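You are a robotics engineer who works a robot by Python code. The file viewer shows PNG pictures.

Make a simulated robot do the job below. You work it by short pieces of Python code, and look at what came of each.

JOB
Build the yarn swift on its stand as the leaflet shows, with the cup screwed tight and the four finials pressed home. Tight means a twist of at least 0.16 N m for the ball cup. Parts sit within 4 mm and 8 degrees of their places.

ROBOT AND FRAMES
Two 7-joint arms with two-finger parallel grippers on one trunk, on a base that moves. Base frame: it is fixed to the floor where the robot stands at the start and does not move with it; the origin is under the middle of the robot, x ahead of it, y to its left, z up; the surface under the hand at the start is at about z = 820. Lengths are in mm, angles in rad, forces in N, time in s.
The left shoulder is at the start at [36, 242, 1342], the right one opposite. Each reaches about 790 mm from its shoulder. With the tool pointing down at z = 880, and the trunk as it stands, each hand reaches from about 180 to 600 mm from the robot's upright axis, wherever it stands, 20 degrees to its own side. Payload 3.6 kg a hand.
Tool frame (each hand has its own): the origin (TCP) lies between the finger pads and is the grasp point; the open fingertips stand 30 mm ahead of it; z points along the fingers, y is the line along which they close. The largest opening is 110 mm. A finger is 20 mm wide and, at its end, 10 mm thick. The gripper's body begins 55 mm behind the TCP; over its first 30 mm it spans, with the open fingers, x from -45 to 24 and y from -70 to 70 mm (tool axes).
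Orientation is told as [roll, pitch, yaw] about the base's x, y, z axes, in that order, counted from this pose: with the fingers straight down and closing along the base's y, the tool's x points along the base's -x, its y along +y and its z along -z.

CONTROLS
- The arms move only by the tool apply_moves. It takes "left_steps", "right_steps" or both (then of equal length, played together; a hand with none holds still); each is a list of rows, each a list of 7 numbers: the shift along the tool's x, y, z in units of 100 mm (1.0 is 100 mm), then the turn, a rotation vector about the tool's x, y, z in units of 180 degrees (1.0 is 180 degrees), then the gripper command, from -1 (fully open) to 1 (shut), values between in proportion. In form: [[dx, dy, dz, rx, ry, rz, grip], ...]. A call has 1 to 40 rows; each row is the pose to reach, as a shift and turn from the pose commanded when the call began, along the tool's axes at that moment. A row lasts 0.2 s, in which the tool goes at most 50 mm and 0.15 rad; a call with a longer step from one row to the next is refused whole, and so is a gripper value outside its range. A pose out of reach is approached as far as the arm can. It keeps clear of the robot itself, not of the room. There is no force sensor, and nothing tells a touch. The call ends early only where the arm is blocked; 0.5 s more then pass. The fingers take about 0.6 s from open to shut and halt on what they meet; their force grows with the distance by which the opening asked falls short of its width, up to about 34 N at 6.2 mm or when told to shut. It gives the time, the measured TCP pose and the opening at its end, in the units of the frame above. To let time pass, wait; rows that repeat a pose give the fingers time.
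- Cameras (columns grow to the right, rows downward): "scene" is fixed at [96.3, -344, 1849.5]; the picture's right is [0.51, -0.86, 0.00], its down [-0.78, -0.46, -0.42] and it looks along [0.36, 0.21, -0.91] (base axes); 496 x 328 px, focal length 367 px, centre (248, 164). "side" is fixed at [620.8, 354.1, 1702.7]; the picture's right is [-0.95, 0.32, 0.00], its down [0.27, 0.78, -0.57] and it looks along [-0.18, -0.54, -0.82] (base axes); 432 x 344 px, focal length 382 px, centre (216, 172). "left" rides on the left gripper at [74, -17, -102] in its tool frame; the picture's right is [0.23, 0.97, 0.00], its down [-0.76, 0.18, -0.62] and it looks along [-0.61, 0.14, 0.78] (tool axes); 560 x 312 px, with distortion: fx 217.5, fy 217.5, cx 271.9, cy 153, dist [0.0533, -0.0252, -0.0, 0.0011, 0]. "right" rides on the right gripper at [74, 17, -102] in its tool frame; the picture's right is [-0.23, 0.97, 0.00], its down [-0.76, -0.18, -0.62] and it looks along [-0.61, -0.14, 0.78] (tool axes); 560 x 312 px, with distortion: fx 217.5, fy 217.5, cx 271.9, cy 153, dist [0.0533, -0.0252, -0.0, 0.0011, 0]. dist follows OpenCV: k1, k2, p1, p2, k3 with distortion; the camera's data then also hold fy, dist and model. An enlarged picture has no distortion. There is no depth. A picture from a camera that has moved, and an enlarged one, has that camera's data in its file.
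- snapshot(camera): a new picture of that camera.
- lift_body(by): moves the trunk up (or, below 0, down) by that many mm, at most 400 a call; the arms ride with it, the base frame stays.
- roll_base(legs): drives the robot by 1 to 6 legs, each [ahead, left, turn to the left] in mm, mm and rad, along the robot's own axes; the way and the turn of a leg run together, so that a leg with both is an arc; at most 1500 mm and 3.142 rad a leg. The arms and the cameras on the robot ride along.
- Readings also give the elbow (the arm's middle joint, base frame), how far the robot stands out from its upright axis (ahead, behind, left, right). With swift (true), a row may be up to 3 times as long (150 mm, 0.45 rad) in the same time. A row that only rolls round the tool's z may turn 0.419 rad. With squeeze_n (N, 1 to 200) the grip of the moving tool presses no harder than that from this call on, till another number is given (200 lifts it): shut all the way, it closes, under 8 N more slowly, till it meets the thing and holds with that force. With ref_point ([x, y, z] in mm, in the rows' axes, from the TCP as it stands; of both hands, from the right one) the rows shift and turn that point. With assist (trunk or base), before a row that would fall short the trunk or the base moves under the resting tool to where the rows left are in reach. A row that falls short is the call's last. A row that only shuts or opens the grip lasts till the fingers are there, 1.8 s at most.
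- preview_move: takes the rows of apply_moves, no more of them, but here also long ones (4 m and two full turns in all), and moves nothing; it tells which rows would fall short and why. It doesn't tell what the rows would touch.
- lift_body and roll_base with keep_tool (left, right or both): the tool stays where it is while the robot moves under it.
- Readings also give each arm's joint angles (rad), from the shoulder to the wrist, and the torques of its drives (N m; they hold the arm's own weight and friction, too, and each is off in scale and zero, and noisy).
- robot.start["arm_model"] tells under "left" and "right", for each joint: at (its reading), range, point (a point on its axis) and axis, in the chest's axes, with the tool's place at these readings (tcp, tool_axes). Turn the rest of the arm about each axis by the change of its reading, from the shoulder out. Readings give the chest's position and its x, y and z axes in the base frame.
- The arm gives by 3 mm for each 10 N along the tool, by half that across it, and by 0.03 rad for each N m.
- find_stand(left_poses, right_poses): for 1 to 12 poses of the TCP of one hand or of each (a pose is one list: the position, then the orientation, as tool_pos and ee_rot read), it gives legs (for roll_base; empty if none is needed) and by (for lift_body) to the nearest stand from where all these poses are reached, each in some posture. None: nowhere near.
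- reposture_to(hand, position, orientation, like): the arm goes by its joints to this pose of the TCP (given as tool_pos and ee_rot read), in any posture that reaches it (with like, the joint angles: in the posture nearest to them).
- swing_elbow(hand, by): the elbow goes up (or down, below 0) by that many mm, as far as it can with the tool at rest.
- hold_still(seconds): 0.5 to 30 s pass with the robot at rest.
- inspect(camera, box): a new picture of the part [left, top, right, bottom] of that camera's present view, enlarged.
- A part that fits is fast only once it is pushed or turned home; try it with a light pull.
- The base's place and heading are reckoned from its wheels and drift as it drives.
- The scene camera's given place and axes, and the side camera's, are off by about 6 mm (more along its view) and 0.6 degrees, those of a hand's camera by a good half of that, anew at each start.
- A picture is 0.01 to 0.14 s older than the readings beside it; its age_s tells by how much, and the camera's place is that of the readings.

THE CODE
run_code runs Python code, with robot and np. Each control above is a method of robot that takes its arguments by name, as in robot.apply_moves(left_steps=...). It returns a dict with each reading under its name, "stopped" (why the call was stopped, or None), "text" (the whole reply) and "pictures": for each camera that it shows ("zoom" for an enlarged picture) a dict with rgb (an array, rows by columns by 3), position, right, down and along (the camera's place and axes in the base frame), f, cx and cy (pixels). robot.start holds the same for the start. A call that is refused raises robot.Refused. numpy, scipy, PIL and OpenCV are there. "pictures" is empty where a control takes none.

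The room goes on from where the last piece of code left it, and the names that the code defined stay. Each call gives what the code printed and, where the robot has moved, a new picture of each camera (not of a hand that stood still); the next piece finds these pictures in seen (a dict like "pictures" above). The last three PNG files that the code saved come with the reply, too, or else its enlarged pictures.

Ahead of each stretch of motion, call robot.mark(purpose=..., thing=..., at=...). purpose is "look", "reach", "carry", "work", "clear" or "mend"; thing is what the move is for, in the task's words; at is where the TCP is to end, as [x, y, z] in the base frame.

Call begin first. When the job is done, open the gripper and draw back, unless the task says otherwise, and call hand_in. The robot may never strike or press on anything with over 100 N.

Request:
begin()

```text
The code runs in /workdir/runs/start0.
clock: 0.0
left_tool_pos: [348.7, 3.5, 1134.5]
left_ee_rot: [-0.001, 0.001, 0.0]
left_grip_width: 110.0
left_joint angles: [1.527, 0.26, -1.545, 1.92, 2.133, -1.958, 2.297]
left_joint torques: [13.41, -0.72, 7.0, 0.9, -0.29, 0.25, 0.07]
left_elbow: [345.3, 294.4, 1319.0]
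right_tool_pos: [363.2, -392.8, 1072.3]
right_ee_rot: [-0.001, 0.0, 0.0]
right_grip_width: 110.2
right_joint angles: [0.267, 0.826, -0.028, 2.021, 2.805, 2.861, 2.238]
right_joint torques: [9.28, 9.15, 4.55, 2.91, 0.23, -0.04, 0.0]
right_elbow: [108.1, -471.0, 1140.0]
trunk travel left (down, up): [-457.0, 307.0]
robot x, y, heading: [1.6, 0.6, -0.0]
stands out: [422.0, 270.0, 345.0, 546.0]
chest position: [16.4, 0.8, 1343.5]
chest axes: [[0.999, 0.0, -0.0443], [0.0, 1.0, 0.0002], [0.0443, -0.0002, 0.999]]
at 0 s; pictures: scene, right, left, side
```

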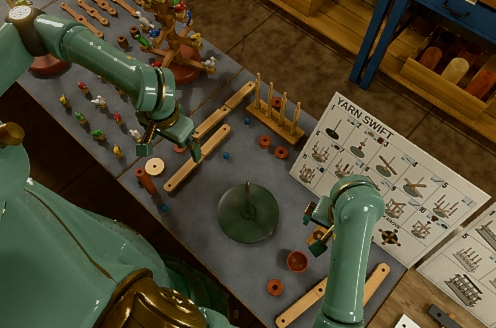

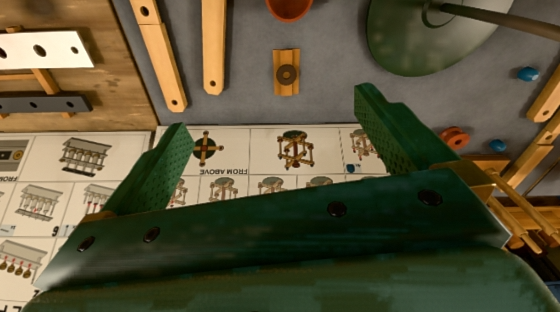

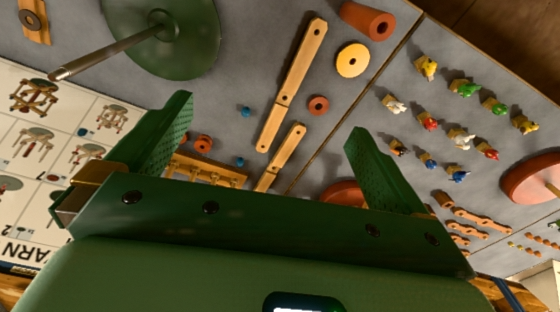

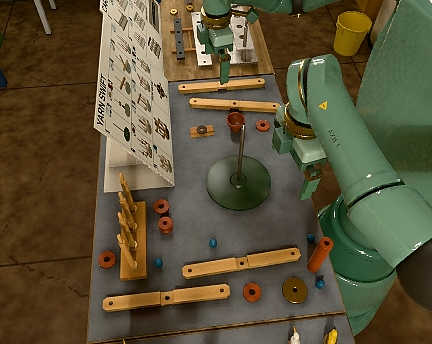

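```python
from PIL import Image
import os
def sv(p,name,scale=1):
    im=Image.fromarray(np.asarray(p['rgb']).astype('uint8'))
    if scale!=1: im=im.resize((int(im.width*scale),int(im.height*scale)),Image.LANCZOS)
    im.save(name)
r=robot.inspect(camera='scene',box=[285,85,496,275])
print(r['pictures']['zoom']['rgb'].shape, {k:v for k,v in r['pictures']['zoom'].items() if k!='rgb'})
sv(r['pictures']['zoom'],'a.png')
r=robot.inspect(camera='scene',box=[300,90,400,190]); sv(r['pictures']['zoom'],'b.png')
r=robot.inspect(camera='scene',box=[370,130,490,250]); sv(r['pictures']['zoom'],'c.png')
print(robot.start.keys()); print(robot.start['arm_model'])
```

```text
(328, 496, 3) {'position': array([  96.3, -344. , 1849.5]), 'right': array([ 0.507, -0.862,  0.   ]), 'down': array([-0.7837, -0.4609, -0.4163]), 'along': array([ 0.3589,  0.2111, -0.9092]), 'f': 633.2, 'cx': 67.9, 'cy': 136.4, 'age_s': 0.101}
dict_keys(['stopped', 'text', 'clock', 'left_tool_pos', 'left_ee_rot', 'left_grip_width', 'left_joint angles', 'left_joint torques', 'left_elbow', 'right_tool_pos', 'right_ee_rot', 'right_grip_width', 'right_joint angles', 'right_joint torques', 'right_elbow', 'trunk travel left (down, up)', 'robot x, y, heading', 'stands out', 'chest position', 'chest axes', 'pictures', 'arm_model'])
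{'left': {'at': [1.52786, 0.2604, -1.54427, 1.91899, 2.13332, -1.95774, 2.2965], 'range': [[-1.15192, 2.96706], [-0.40143, 2.56563], [-2.56563, 2.56563], [0.03491, 2.51327], [-2.86234, 2.86234], [-2.86234, 2.86234], [-3.00197, 3.00197]], 'point': [[19.5, 173.9, 0.2], [19.5, 241.9, 0.2], [109.8, 266.0, -3.6], [328.2, 294.1, -12.2], [349.3, 199.8, -10.5], [332.3, 4.8, -4.9], [334.7, 4.8, -59.8]], 'axis': [[0.0, -1.0, 0.0002], [0.0425, 0.0002, 0.9991], [-0.9654, -0.2575, 0.0411], [-0.0356, -0.0257, -0.999], [0.0866, 0.9958, -0.0287], [-0.6695, 0.5741, 0.4714], [-0.0438, -0.0002, 0.999]], 'slides': [False, False, False, False, False, False, False], 'tcp': [340.6, 4.8, -194.7], 'tool_axes': [[-0.999, -0.0008, -0.0438], [-0.0008, 1.0, 0.0002], [0.0438, 0.0002, -0.999]]}, 'right': {'at': [0.26773, 0.82502, -0.02723, 2.02127, 2.80544, 2.86007, 2.23804], 'range': [[-1.15192, 2.96706], [-0.40143, 2.56563], [-2.56563, 2.56563], [0.03491, 2.51327], [-2.86234, 2.86234], [-2.86234, 2.86234], [-3.00197, 3.00197]], 'point': [[19.5, -173.5, 0.3], [19.5, -241.5, 0.3], [36.3, -310.3, -60.9], [103.8, -470.2, -196.6], [194.0, -458.2, -164.1], [349.6, -392.3, -65.0], [352.0, -392.3, -120.0]], 'axis': [[0.0, -1.0, 0.0002], [-0.9643, 0.0, -0.265], [0.1798, -0.7347, -0.6541], [-0.1682, -0.6781, 0.7154], [0.7943, 0.3366, 0.5058], [0.7015, 0.5361, -0.4695], [0.0442, 0.0002, -0.999]], 'slides': [False, False, False, False, False, False, False], 'tcp': [358.0, -392.3, -254.8], 'tool_axes': [[-0.999, -0.0003, -0.0442], [-0.0003, 1.0, 0.0002], [0.0442, 0.0002, -0.999]]}}
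at 0 s; pictures: a.png, b.png, c.png
```

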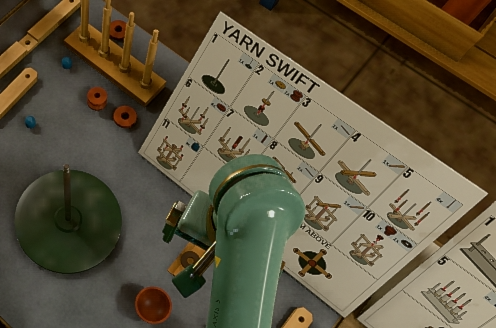

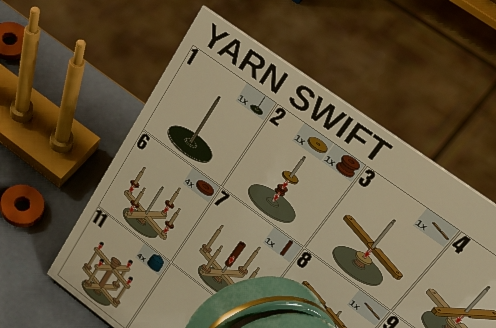

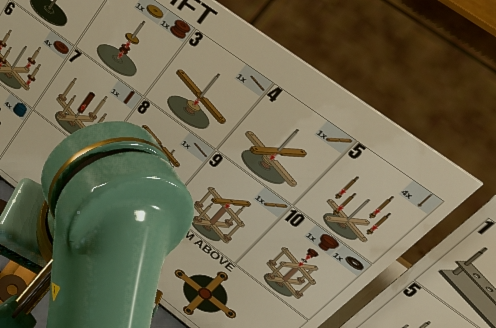

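```python
def zoom(cam,box,name=None,scale=1):
    r=robot.inspect(camera=cam,box=[int(b) for b in box]); p=r['pictures']['zoom']
    if name: sv(p,name,scale)
    return p
zoom('scene',[315,100,385,150],'a.png',2)
zoom('scene',[370,130,450,185],'b.png',2)
zoom('scene',[405,160,485,215],'c.png',2)
```

```text
at 0 s; pictures: a.png, b.png, c.png
```

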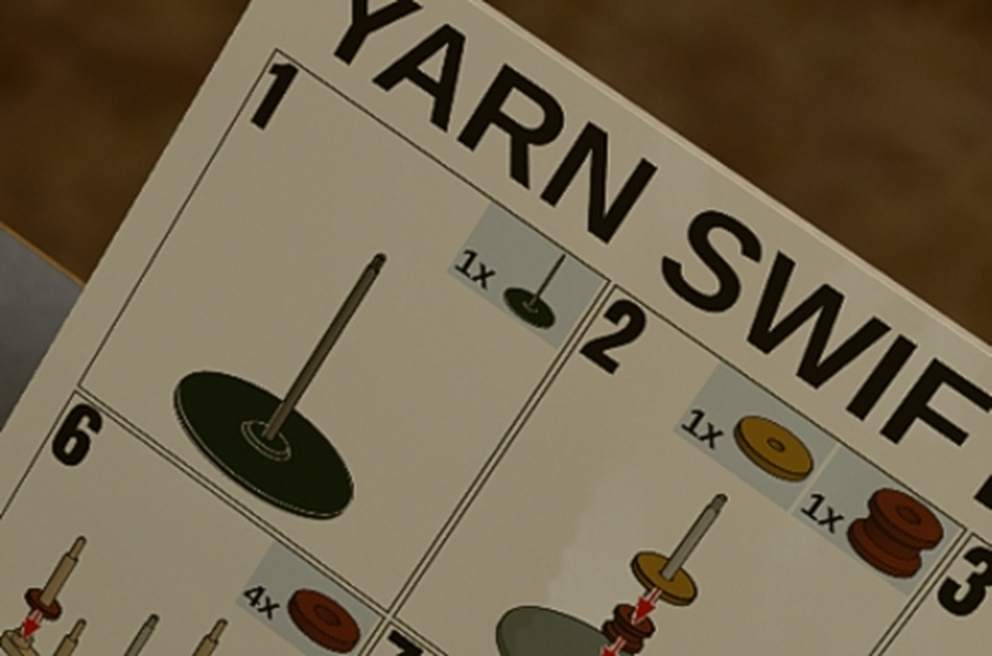

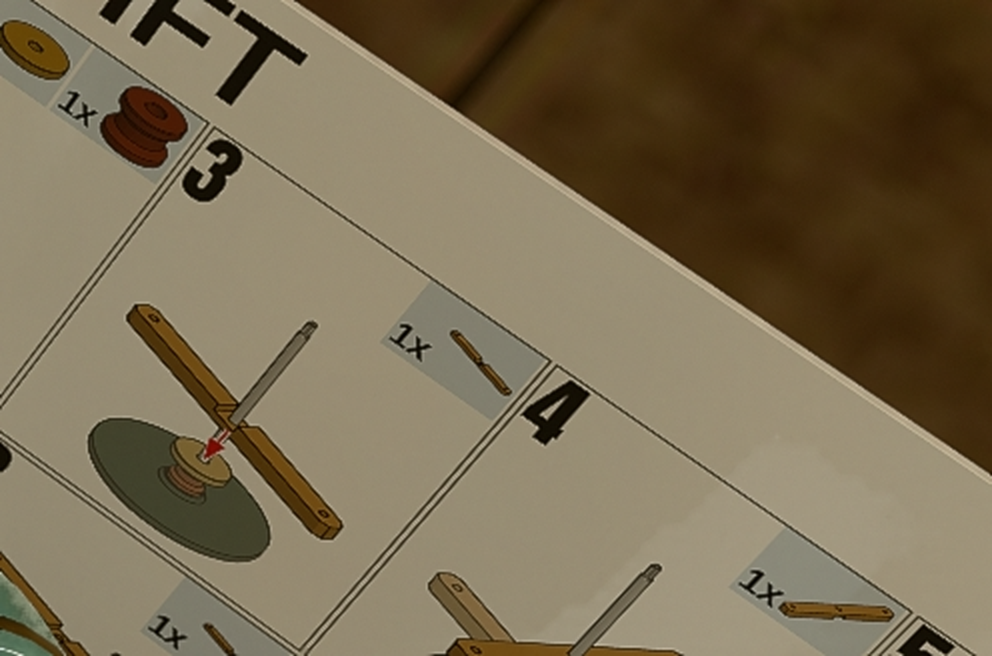

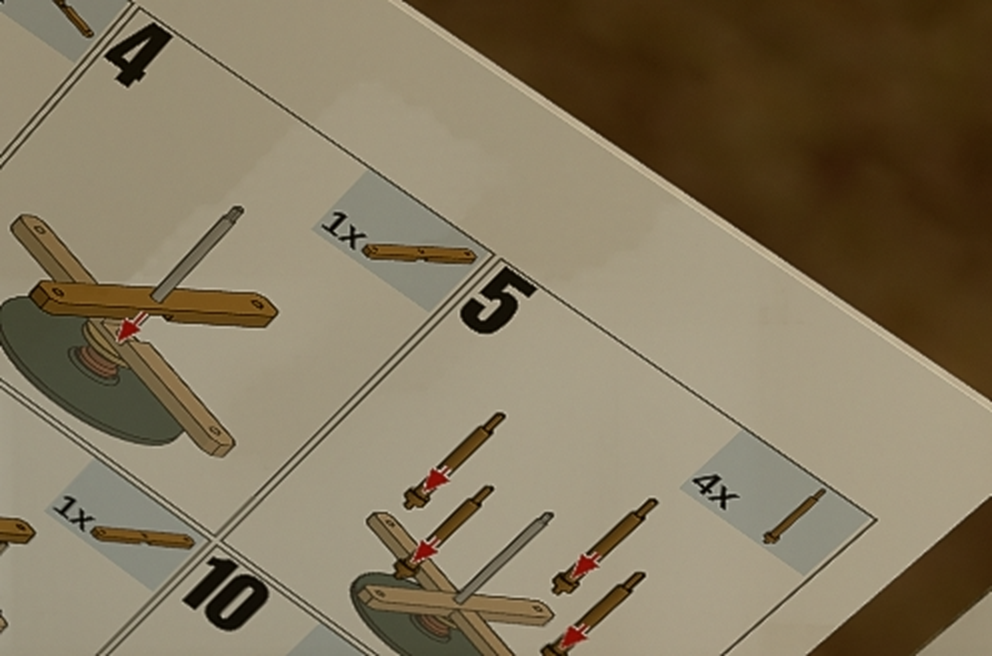

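```python
import cv2
def campose(p): return np.array(p['position'],float), np.array([p['right'],p['down'],p['along']],float)
def mosaic(cam,box,S=6,base=None):
    # tiles at Sx; returns big image with px = (orig - box0)*S
    base=base or robot.snapshot(camera=cam)['pictures'][cam]
    H,W=base['rgb'].shape[:2]
    tw,th=W//S,H//S
    out=np.zeros(((box[3]-box[1])*S,(box[2]-box[0])*S,3),np.uint8)
    for y in range(box[1],box[3],th-4):
        for x in range(box[0],box[2],tw-4):
            x0=min(x,W-tw);y0=min(y,H-th)
            p=zoom(cam,[x0,y0,x0+tw,y0+th])
            k=p['f']/base['f']
            # zoom px u' = k*(u-cx)+cx'
            M=np.array([[S/k,0,S*(base['cx']-p['cx']/k-box[0])],[0,S/k,S*(base['cy']-p['cy']/k-box[1])]])
            w=cv2.warpAffine(p['rgb'],M,(out.shape[1],out.shape[0]),flags=cv2.INTER_CUBIC)
            m=cv2.warpAffine(np.ones(p['rgb'].shape[:2],np.uint8),M,(out.shape[1],out.shape[0]),flags=cv2.INTER_NEAREST)
            m=cv2.erode(m,np.ones((5,5),np.uint8))
            out[m>0]=w[m>0]
    return out
box=[285,85,496,275]
big=mosaic('scene',box)
Image.fromarray(big).save('a.png')
src=np.float32([[336,92],[492,197],[415,268],[289,173]])
src=(src-np.float32(box[:2]))*6
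dst=np.float32([[0,0],[1800,0],[1800,1200],[0,1200]])
Hm=cv2.getPerspectiveTransform(src,dst)
rect=cv2.warpPerspective(big,Hm,(1800,1200),flags=cv2.INTER_CUBIC)
rect=np.clip(rect*1.5,0,255).astype('uint8')
Image.fromarray(rect).save('b.png')
```

```text
at 0 s; pictures: a.png, b.png
```

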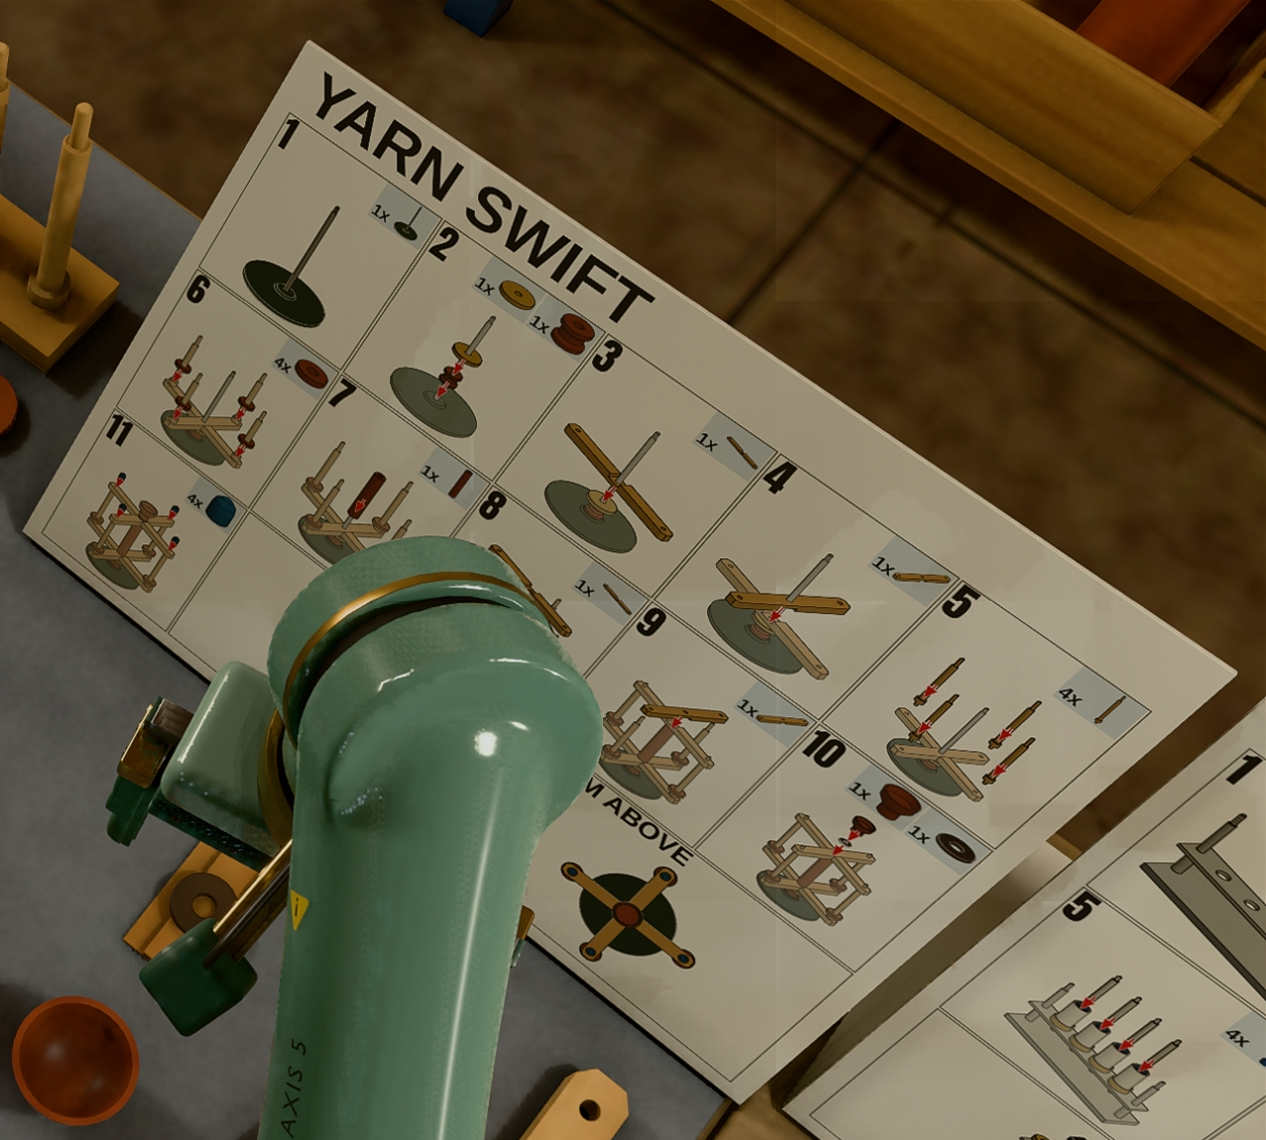

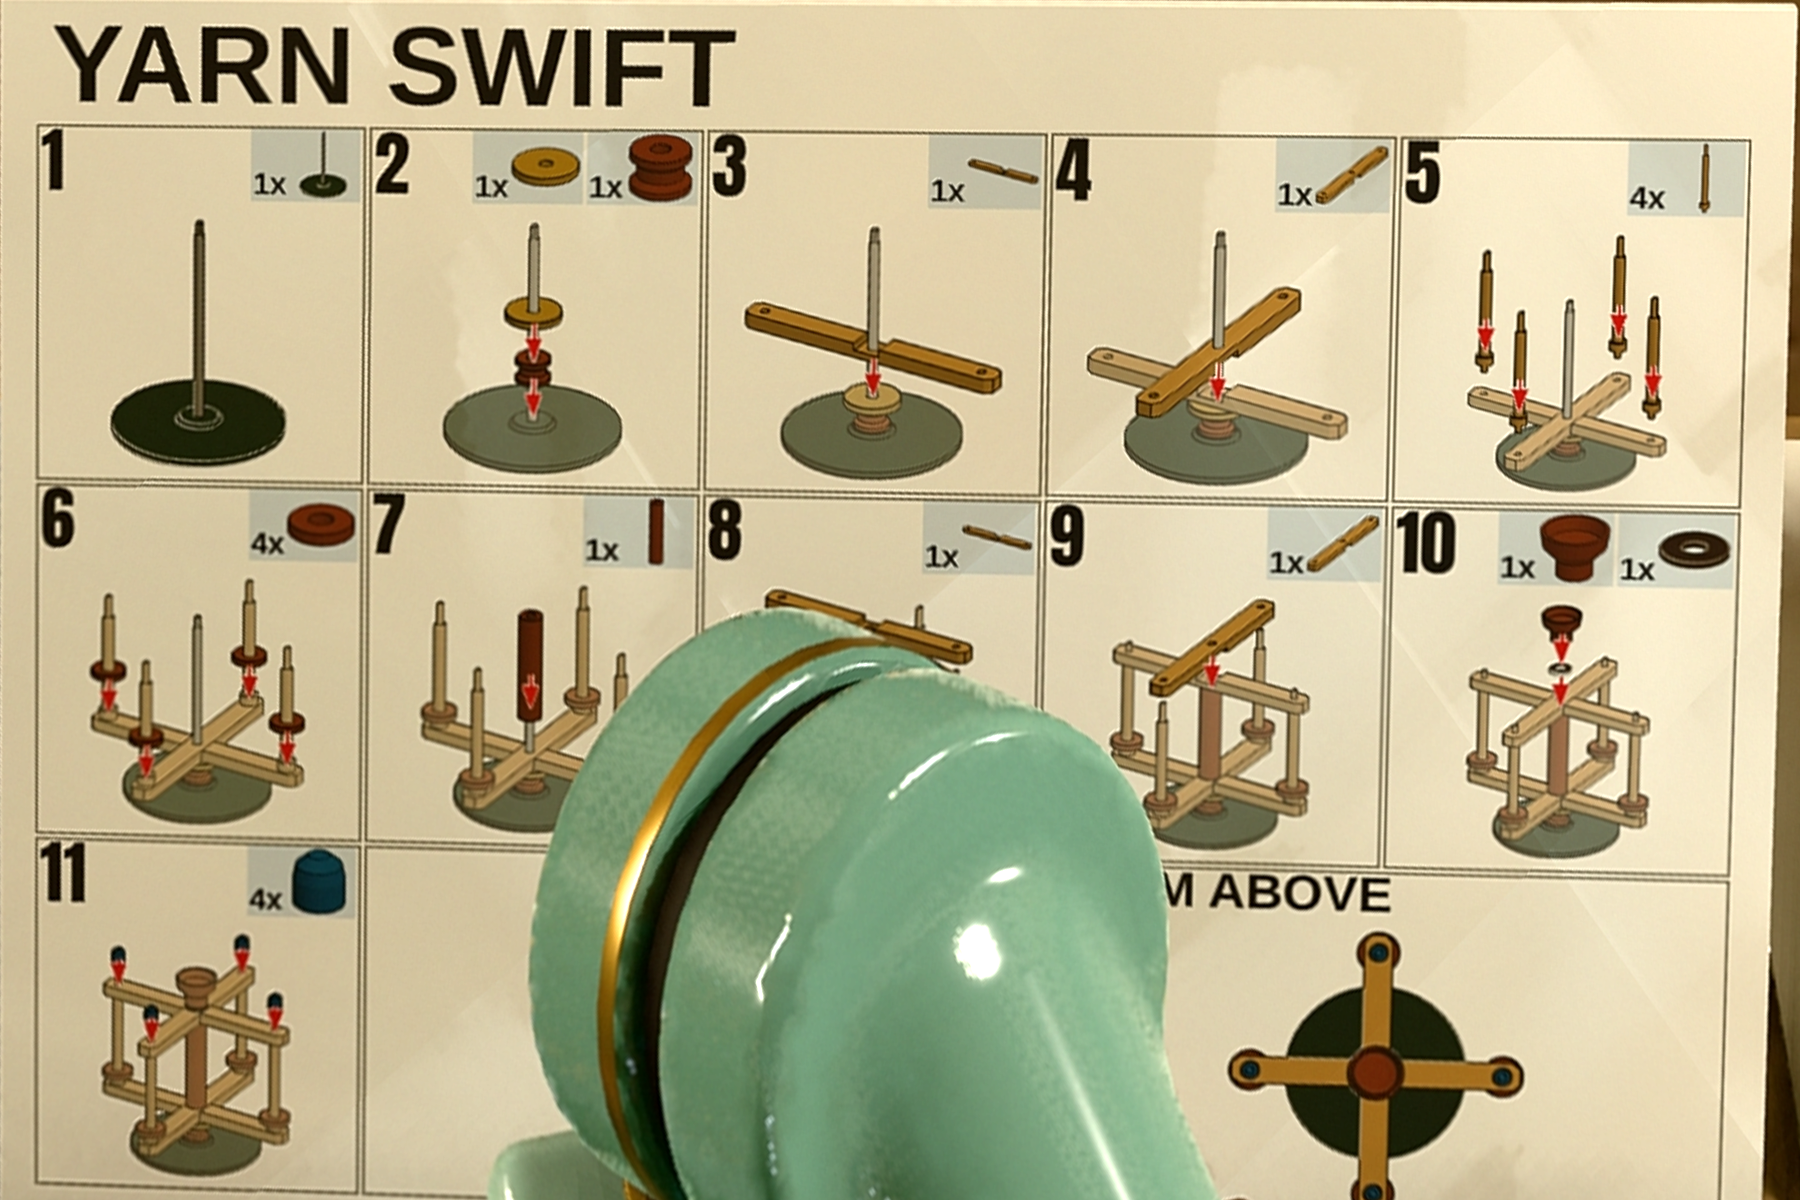

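```python
SC0=robot.snapshot(camera='scene')['pictures']['scene']
SD0=robot.snapshot(camera='side')['pictures']['side']
boxA=[120,60,400,328]
bigA=mosaic('scene',boxA,6)
Image.fromarray(np.clip(bigA*1.3,0,255).astype('uint8')).save('a.png')
boxB=[85,60,345,330]
bigB=mosaic('side',boxB,6)
Image.fromarray(np.clip(bigB*1.2,0,255).astype('uint8')).save('b.png')
for p in (SC0,SD0): print({k:v for k,v in p.items() if k!='rgb'})
```

```text
{'position': array([  96.3, -344. , 1849.5]), 'right': array([ 0.507, -0.862,  0.   ]), 'down': array([-0.7837, -0.4609, -0.4163]), 'along': array([ 0.3589,  0.2111, -0.9092]), 'f': 366.8, 'cx': 248.0, 'cy': 164.0, 'age_s': 0.101}
{'position': array([ 620.8,  354.1, 1702.7]), 'right': array([-0.9467,  0.3221,  0.    ]), 'down': array([ 0.2654,  0.7799, -0.5669]), 'along': array([-0.1826, -0.5367, -0.8238]), 'f': 382.1, 'cx': 216.0, 'cy': 172.0, 'age_s': 0.102}
at 0 s; pictures: a.png, b.png
```

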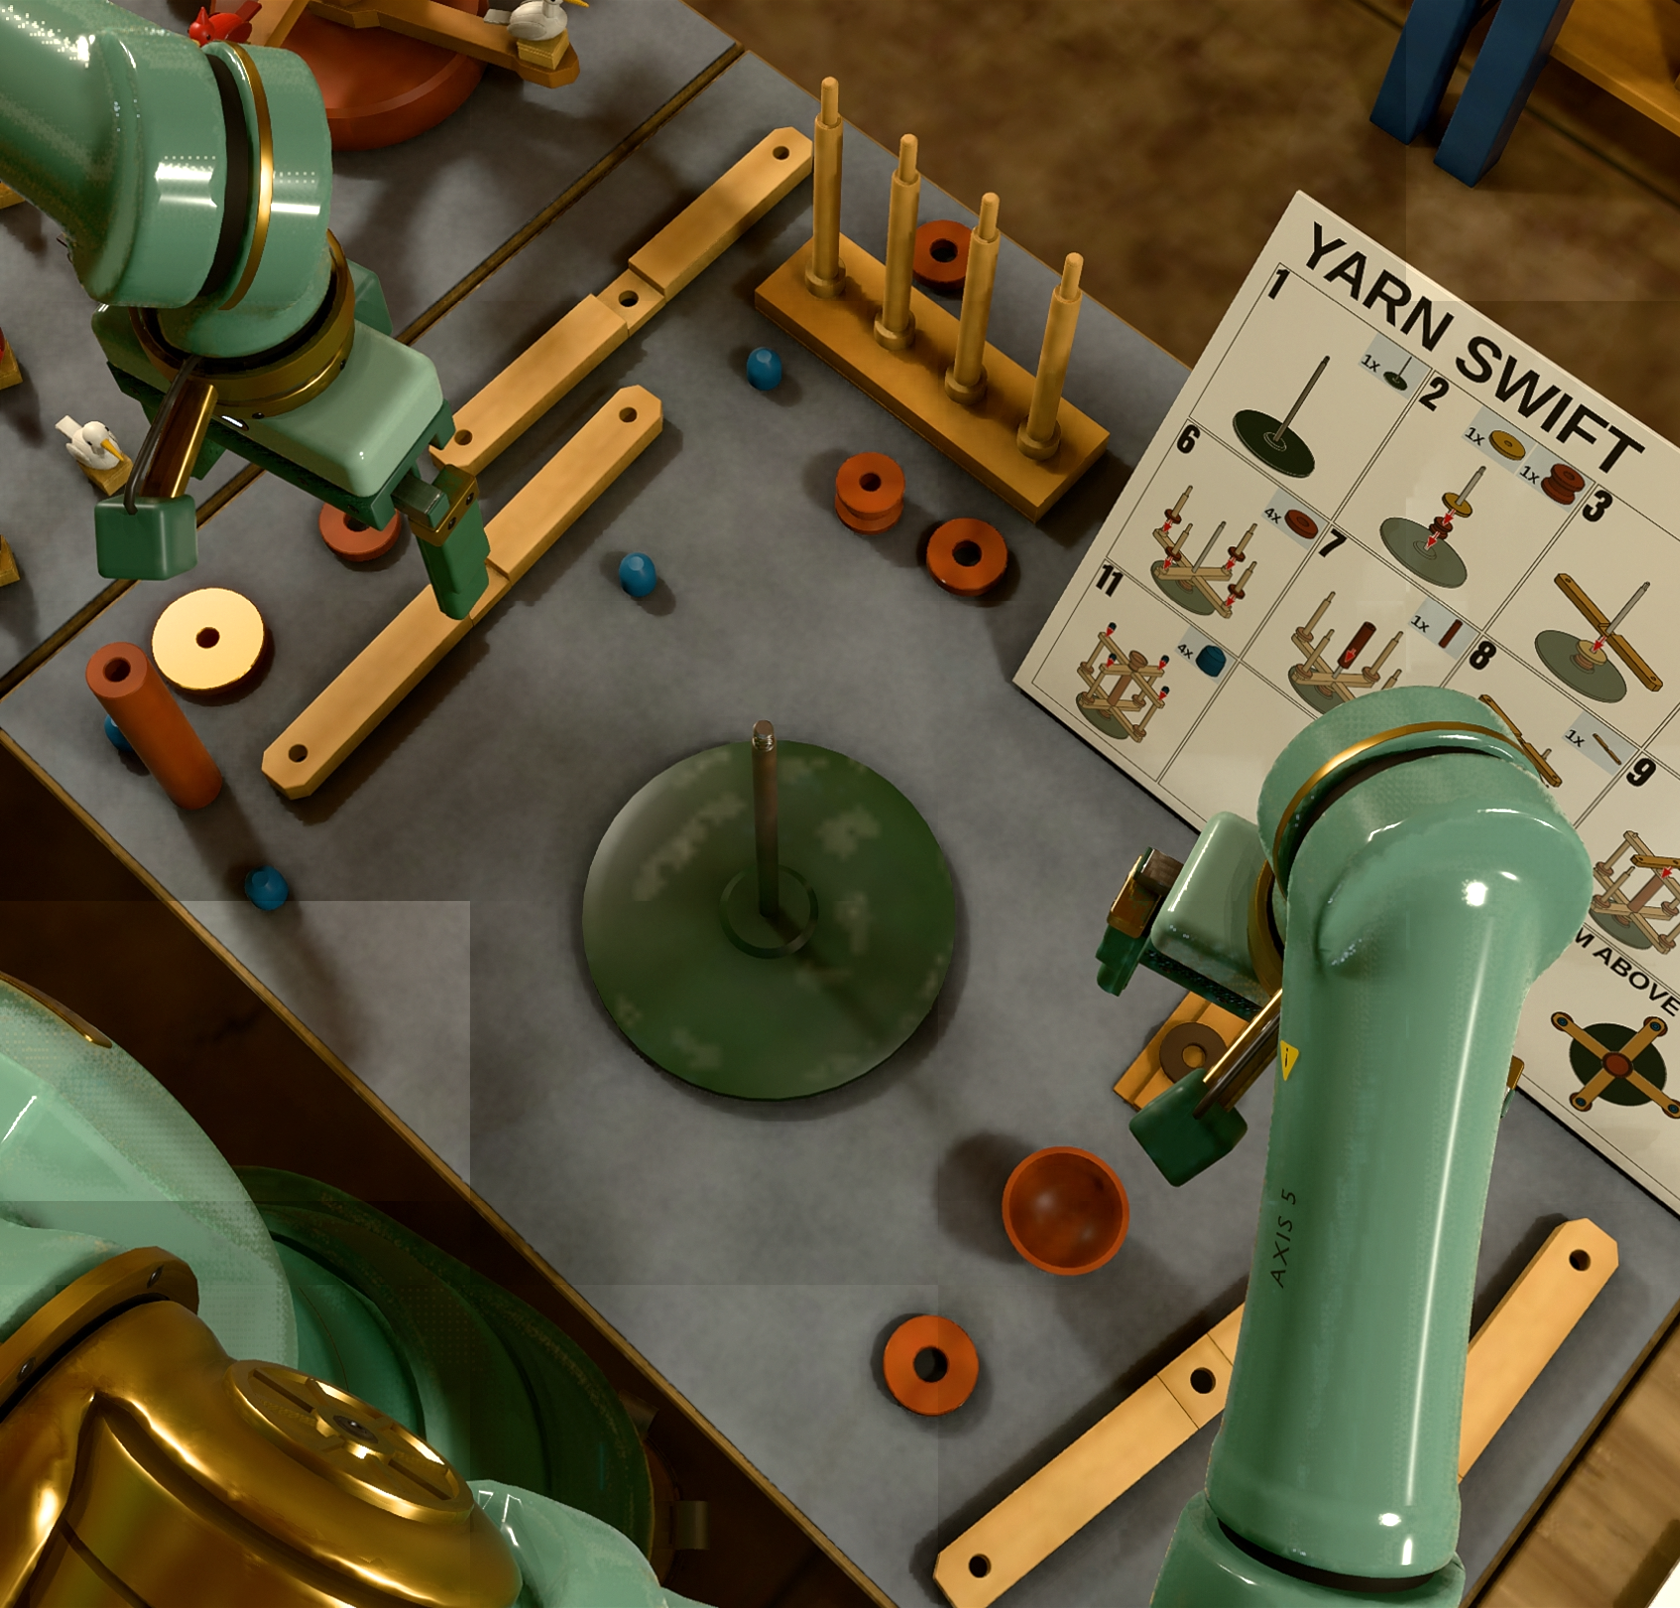

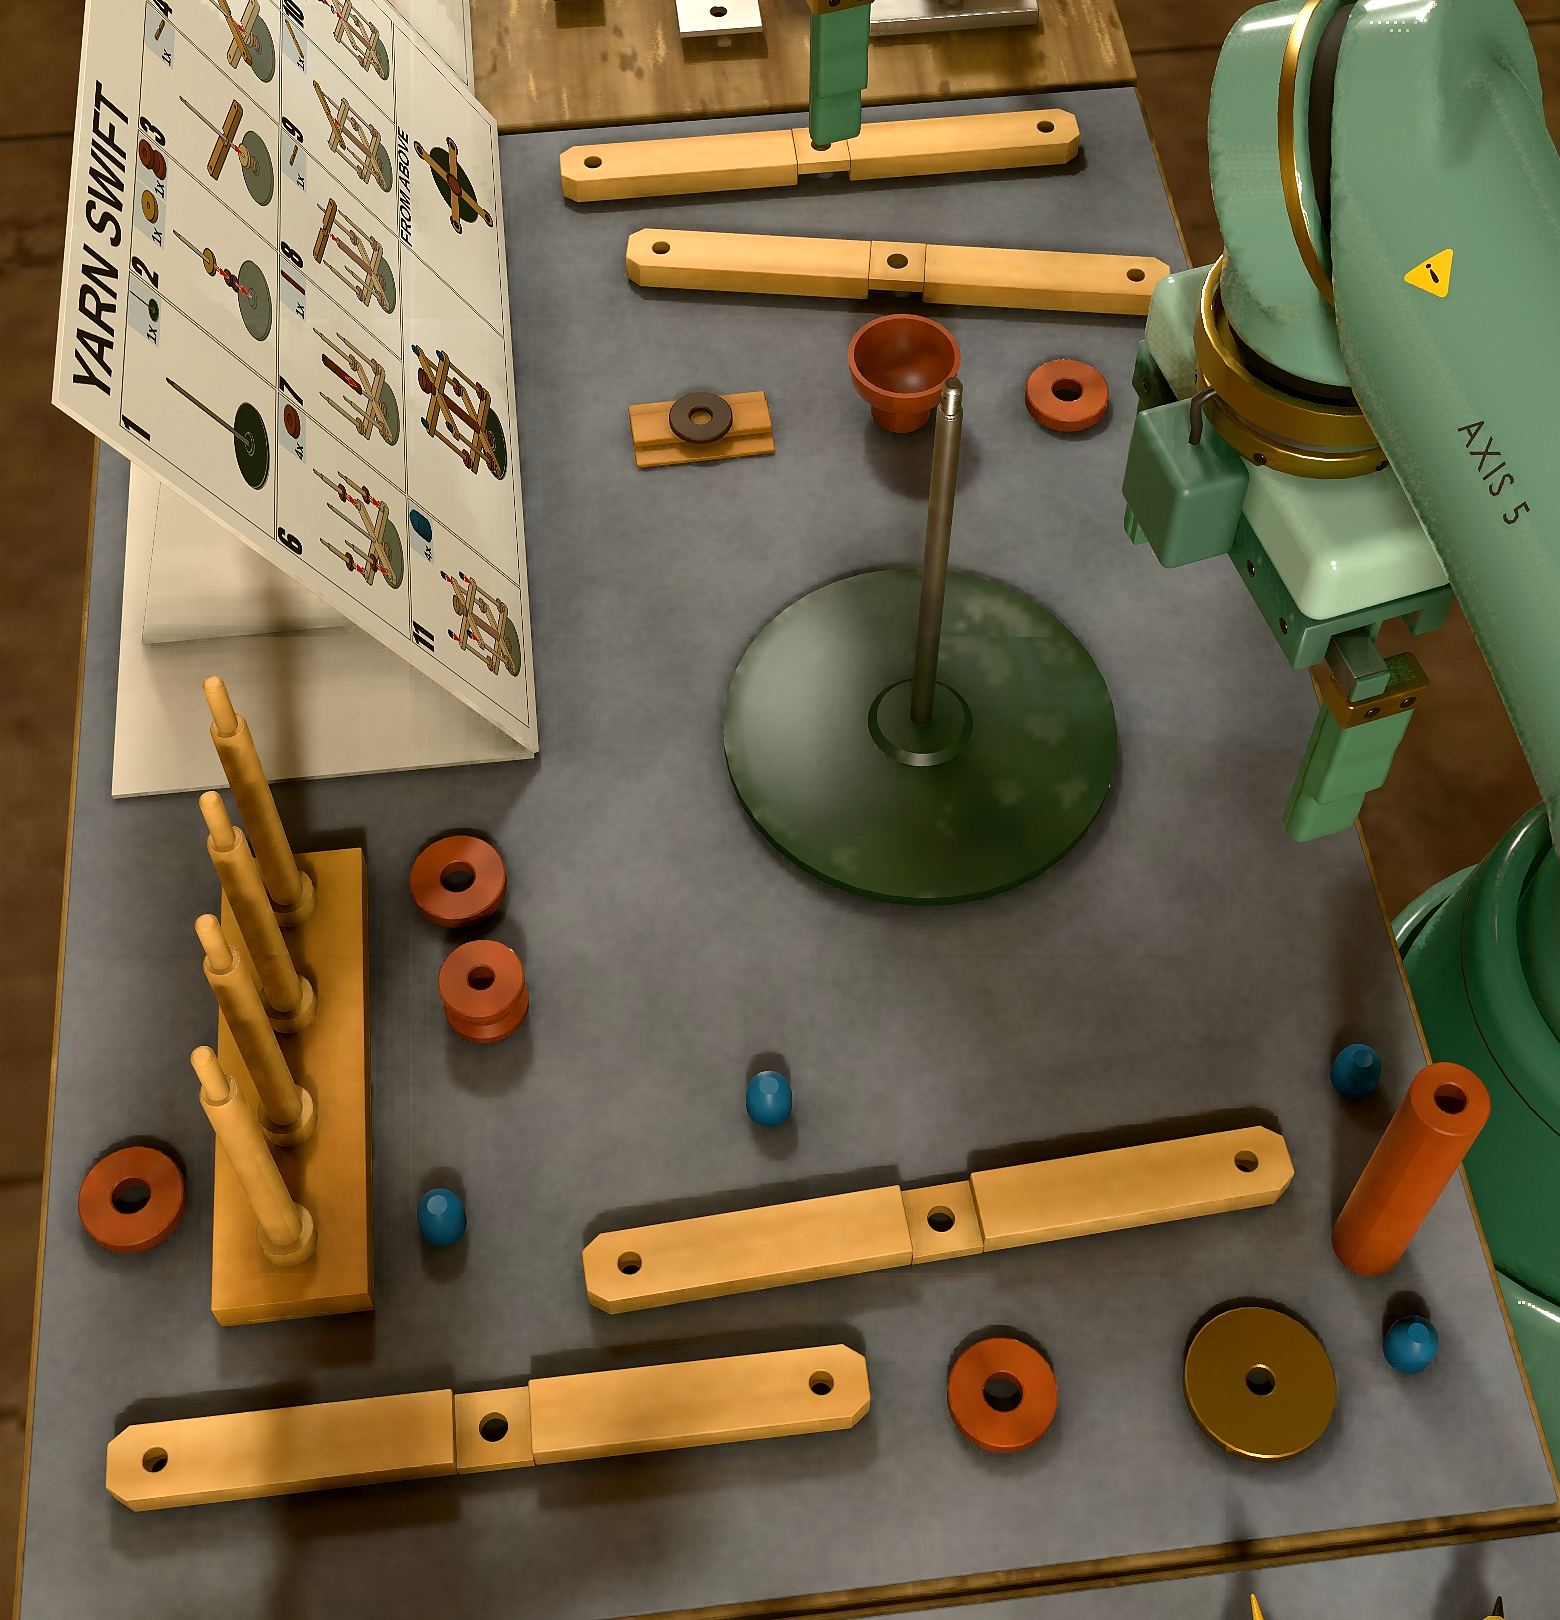

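```python
L0=robot.snapshot(camera='left')['pictures']['left']
R0=robot.snapshot(camera='right')['pictures']['right']
for p in (L0,R0): print({k:v for k,v in p.items() if k!='rgb'})
p=zoom('right',[150,115,400,215]); print({k:v for k,v in p.items() if k!='rgb'},p['rgb'].shape)
Image.fromarray(p['rgb'][::-1,::-1]).resize((1680,936),Image.LANCZOS).save('a.png')
p=zoom('right',[260,120,350,175]);Image.fromarray(p['rgb'][::-1,::-1]).resize((1120,624),Image.LANCZOS).save('b.png')
src=np.float32([[55,403],[535,750],[497,120],[150,-200]])
p=zoom('side',[125,85,175,145]);Image.fromarray(np.rot90(p['rgb'],-1)).resize((344*3,432*2),Image.LANCZOS).save('c.png')
```

```text
{'position': array([ 276.3,  -12.2, 1237.4]), 'right': array([-0.2278,  0.9737,  0.002 ]), 'down': array([0.7615, 0.1769, 0.6235]), 'along': array([ 0.6068,  0.1435, -0.7818]), 'f': 217.5, 'cx': 271.9, 'cy': 153.0, 'fy': 217.5, 'dist': array([ 0.0533, -0.0252, -0.    ,  0.0011,  0.    ]), 'model': 'radial', 'age_s': 0.08}
{'position': array([ 290.1, -375.6, 1174.3]), 'right': array([ 2.279e-01,  9.737e-01, -6.000e-04]), 'down': array([ 0.7624, -0.1781,  0.6221]), 'along': array([ 0.6057, -0.1423, -0.7829]), 'f': 217.5, 'cx': 271.9, 'cy': 153.0, 'fy': 217.5, 'dist': array([ 0.0533, -0.0252, -0.    ,  0.0011,  0.    ]), 'model': 'radial', 'age_s': 0.101}
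{'position': array([ 290.1, -375.6, 1174.3]), 'right': array([ 2.279e-01,  9.737e-01, -6.000e-04]), 'down': array([ 0.7624, -0.1781,  0.6221]), 'along': array([ 0.6057, -0.1423, -0.7829]), 'f': 494.2, 'cx': 273.6, 'cy': 128.8, 'age_s': 0.101} (312, 560, 3)
at 0 s; pictures: a.png, b.png, c.png
```

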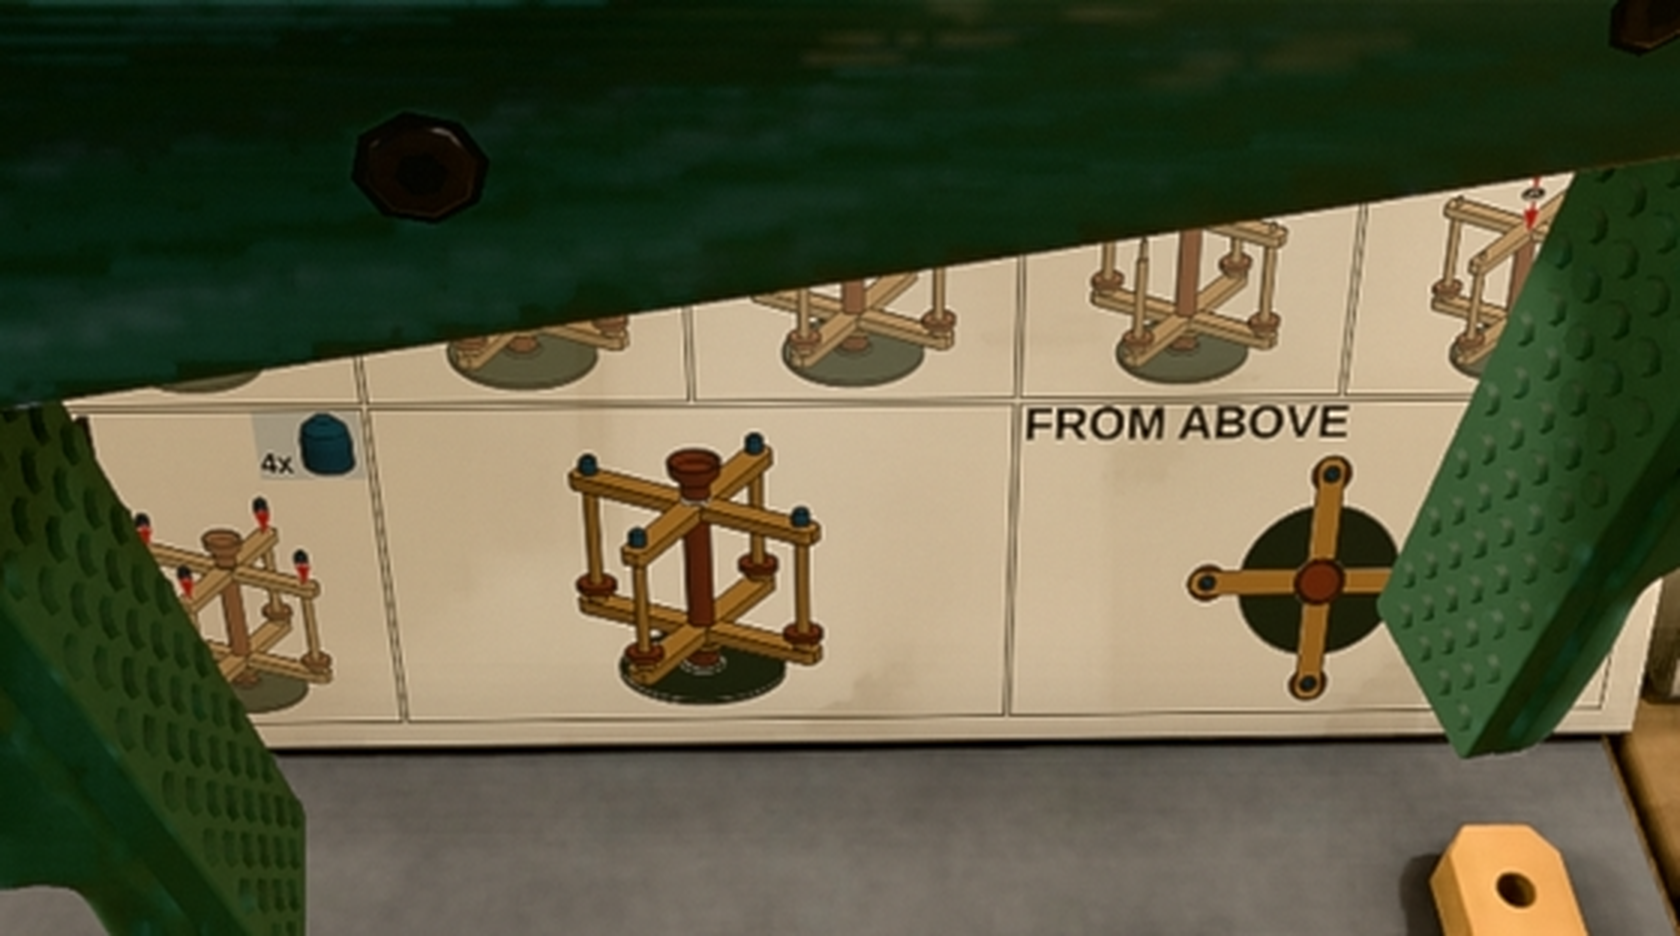

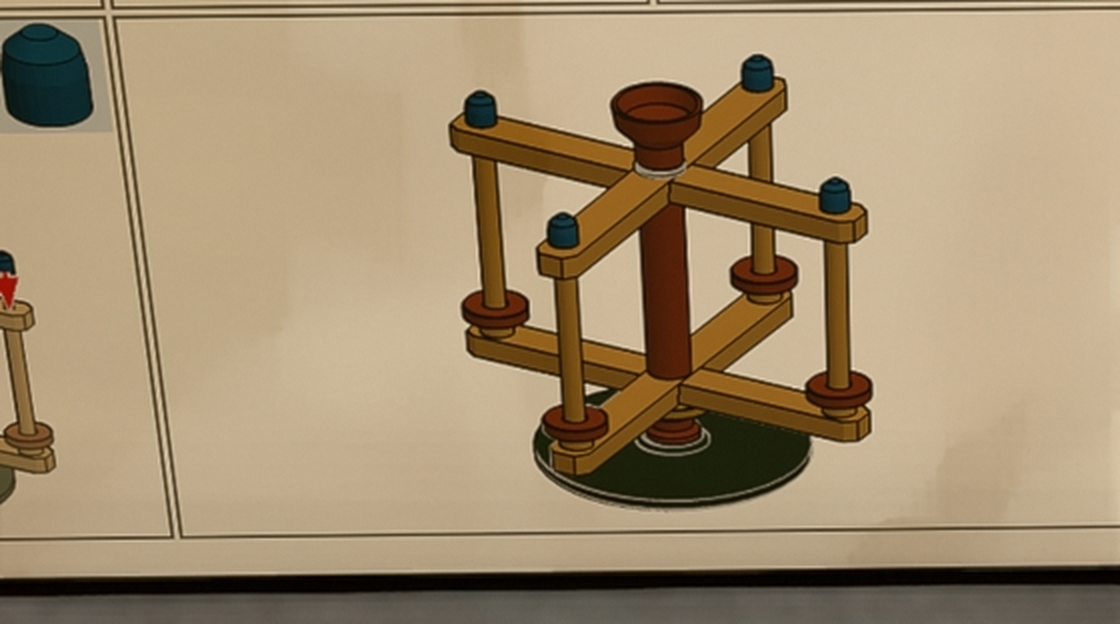

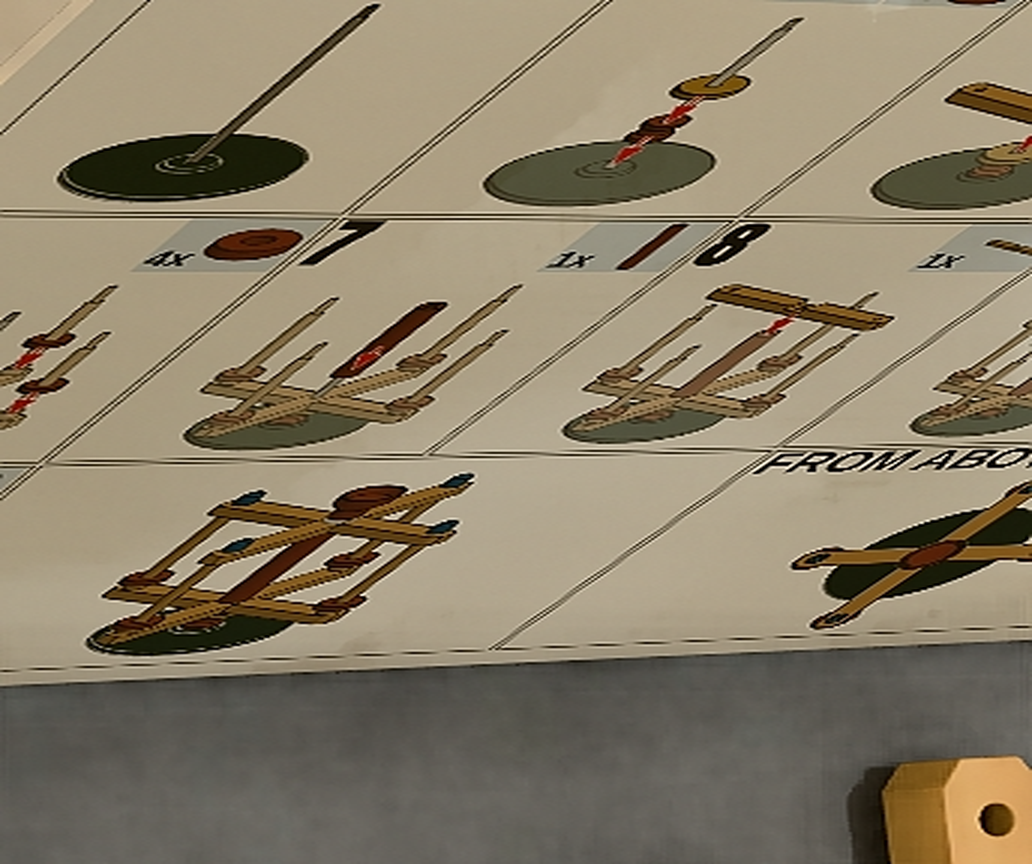

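```python
boxL=[10,0,410,200]
bigL=mosaic('left',boxL,4,L0)
Image.fromarray(bigL).save('a.png')
boxR=[120,0,560,200]
bigR=mosaic('right',boxR,4,R0)
Image.fromarray(bigR).save('b.png')
```

```text
at 0 s; pictures: a.png, b.png
```

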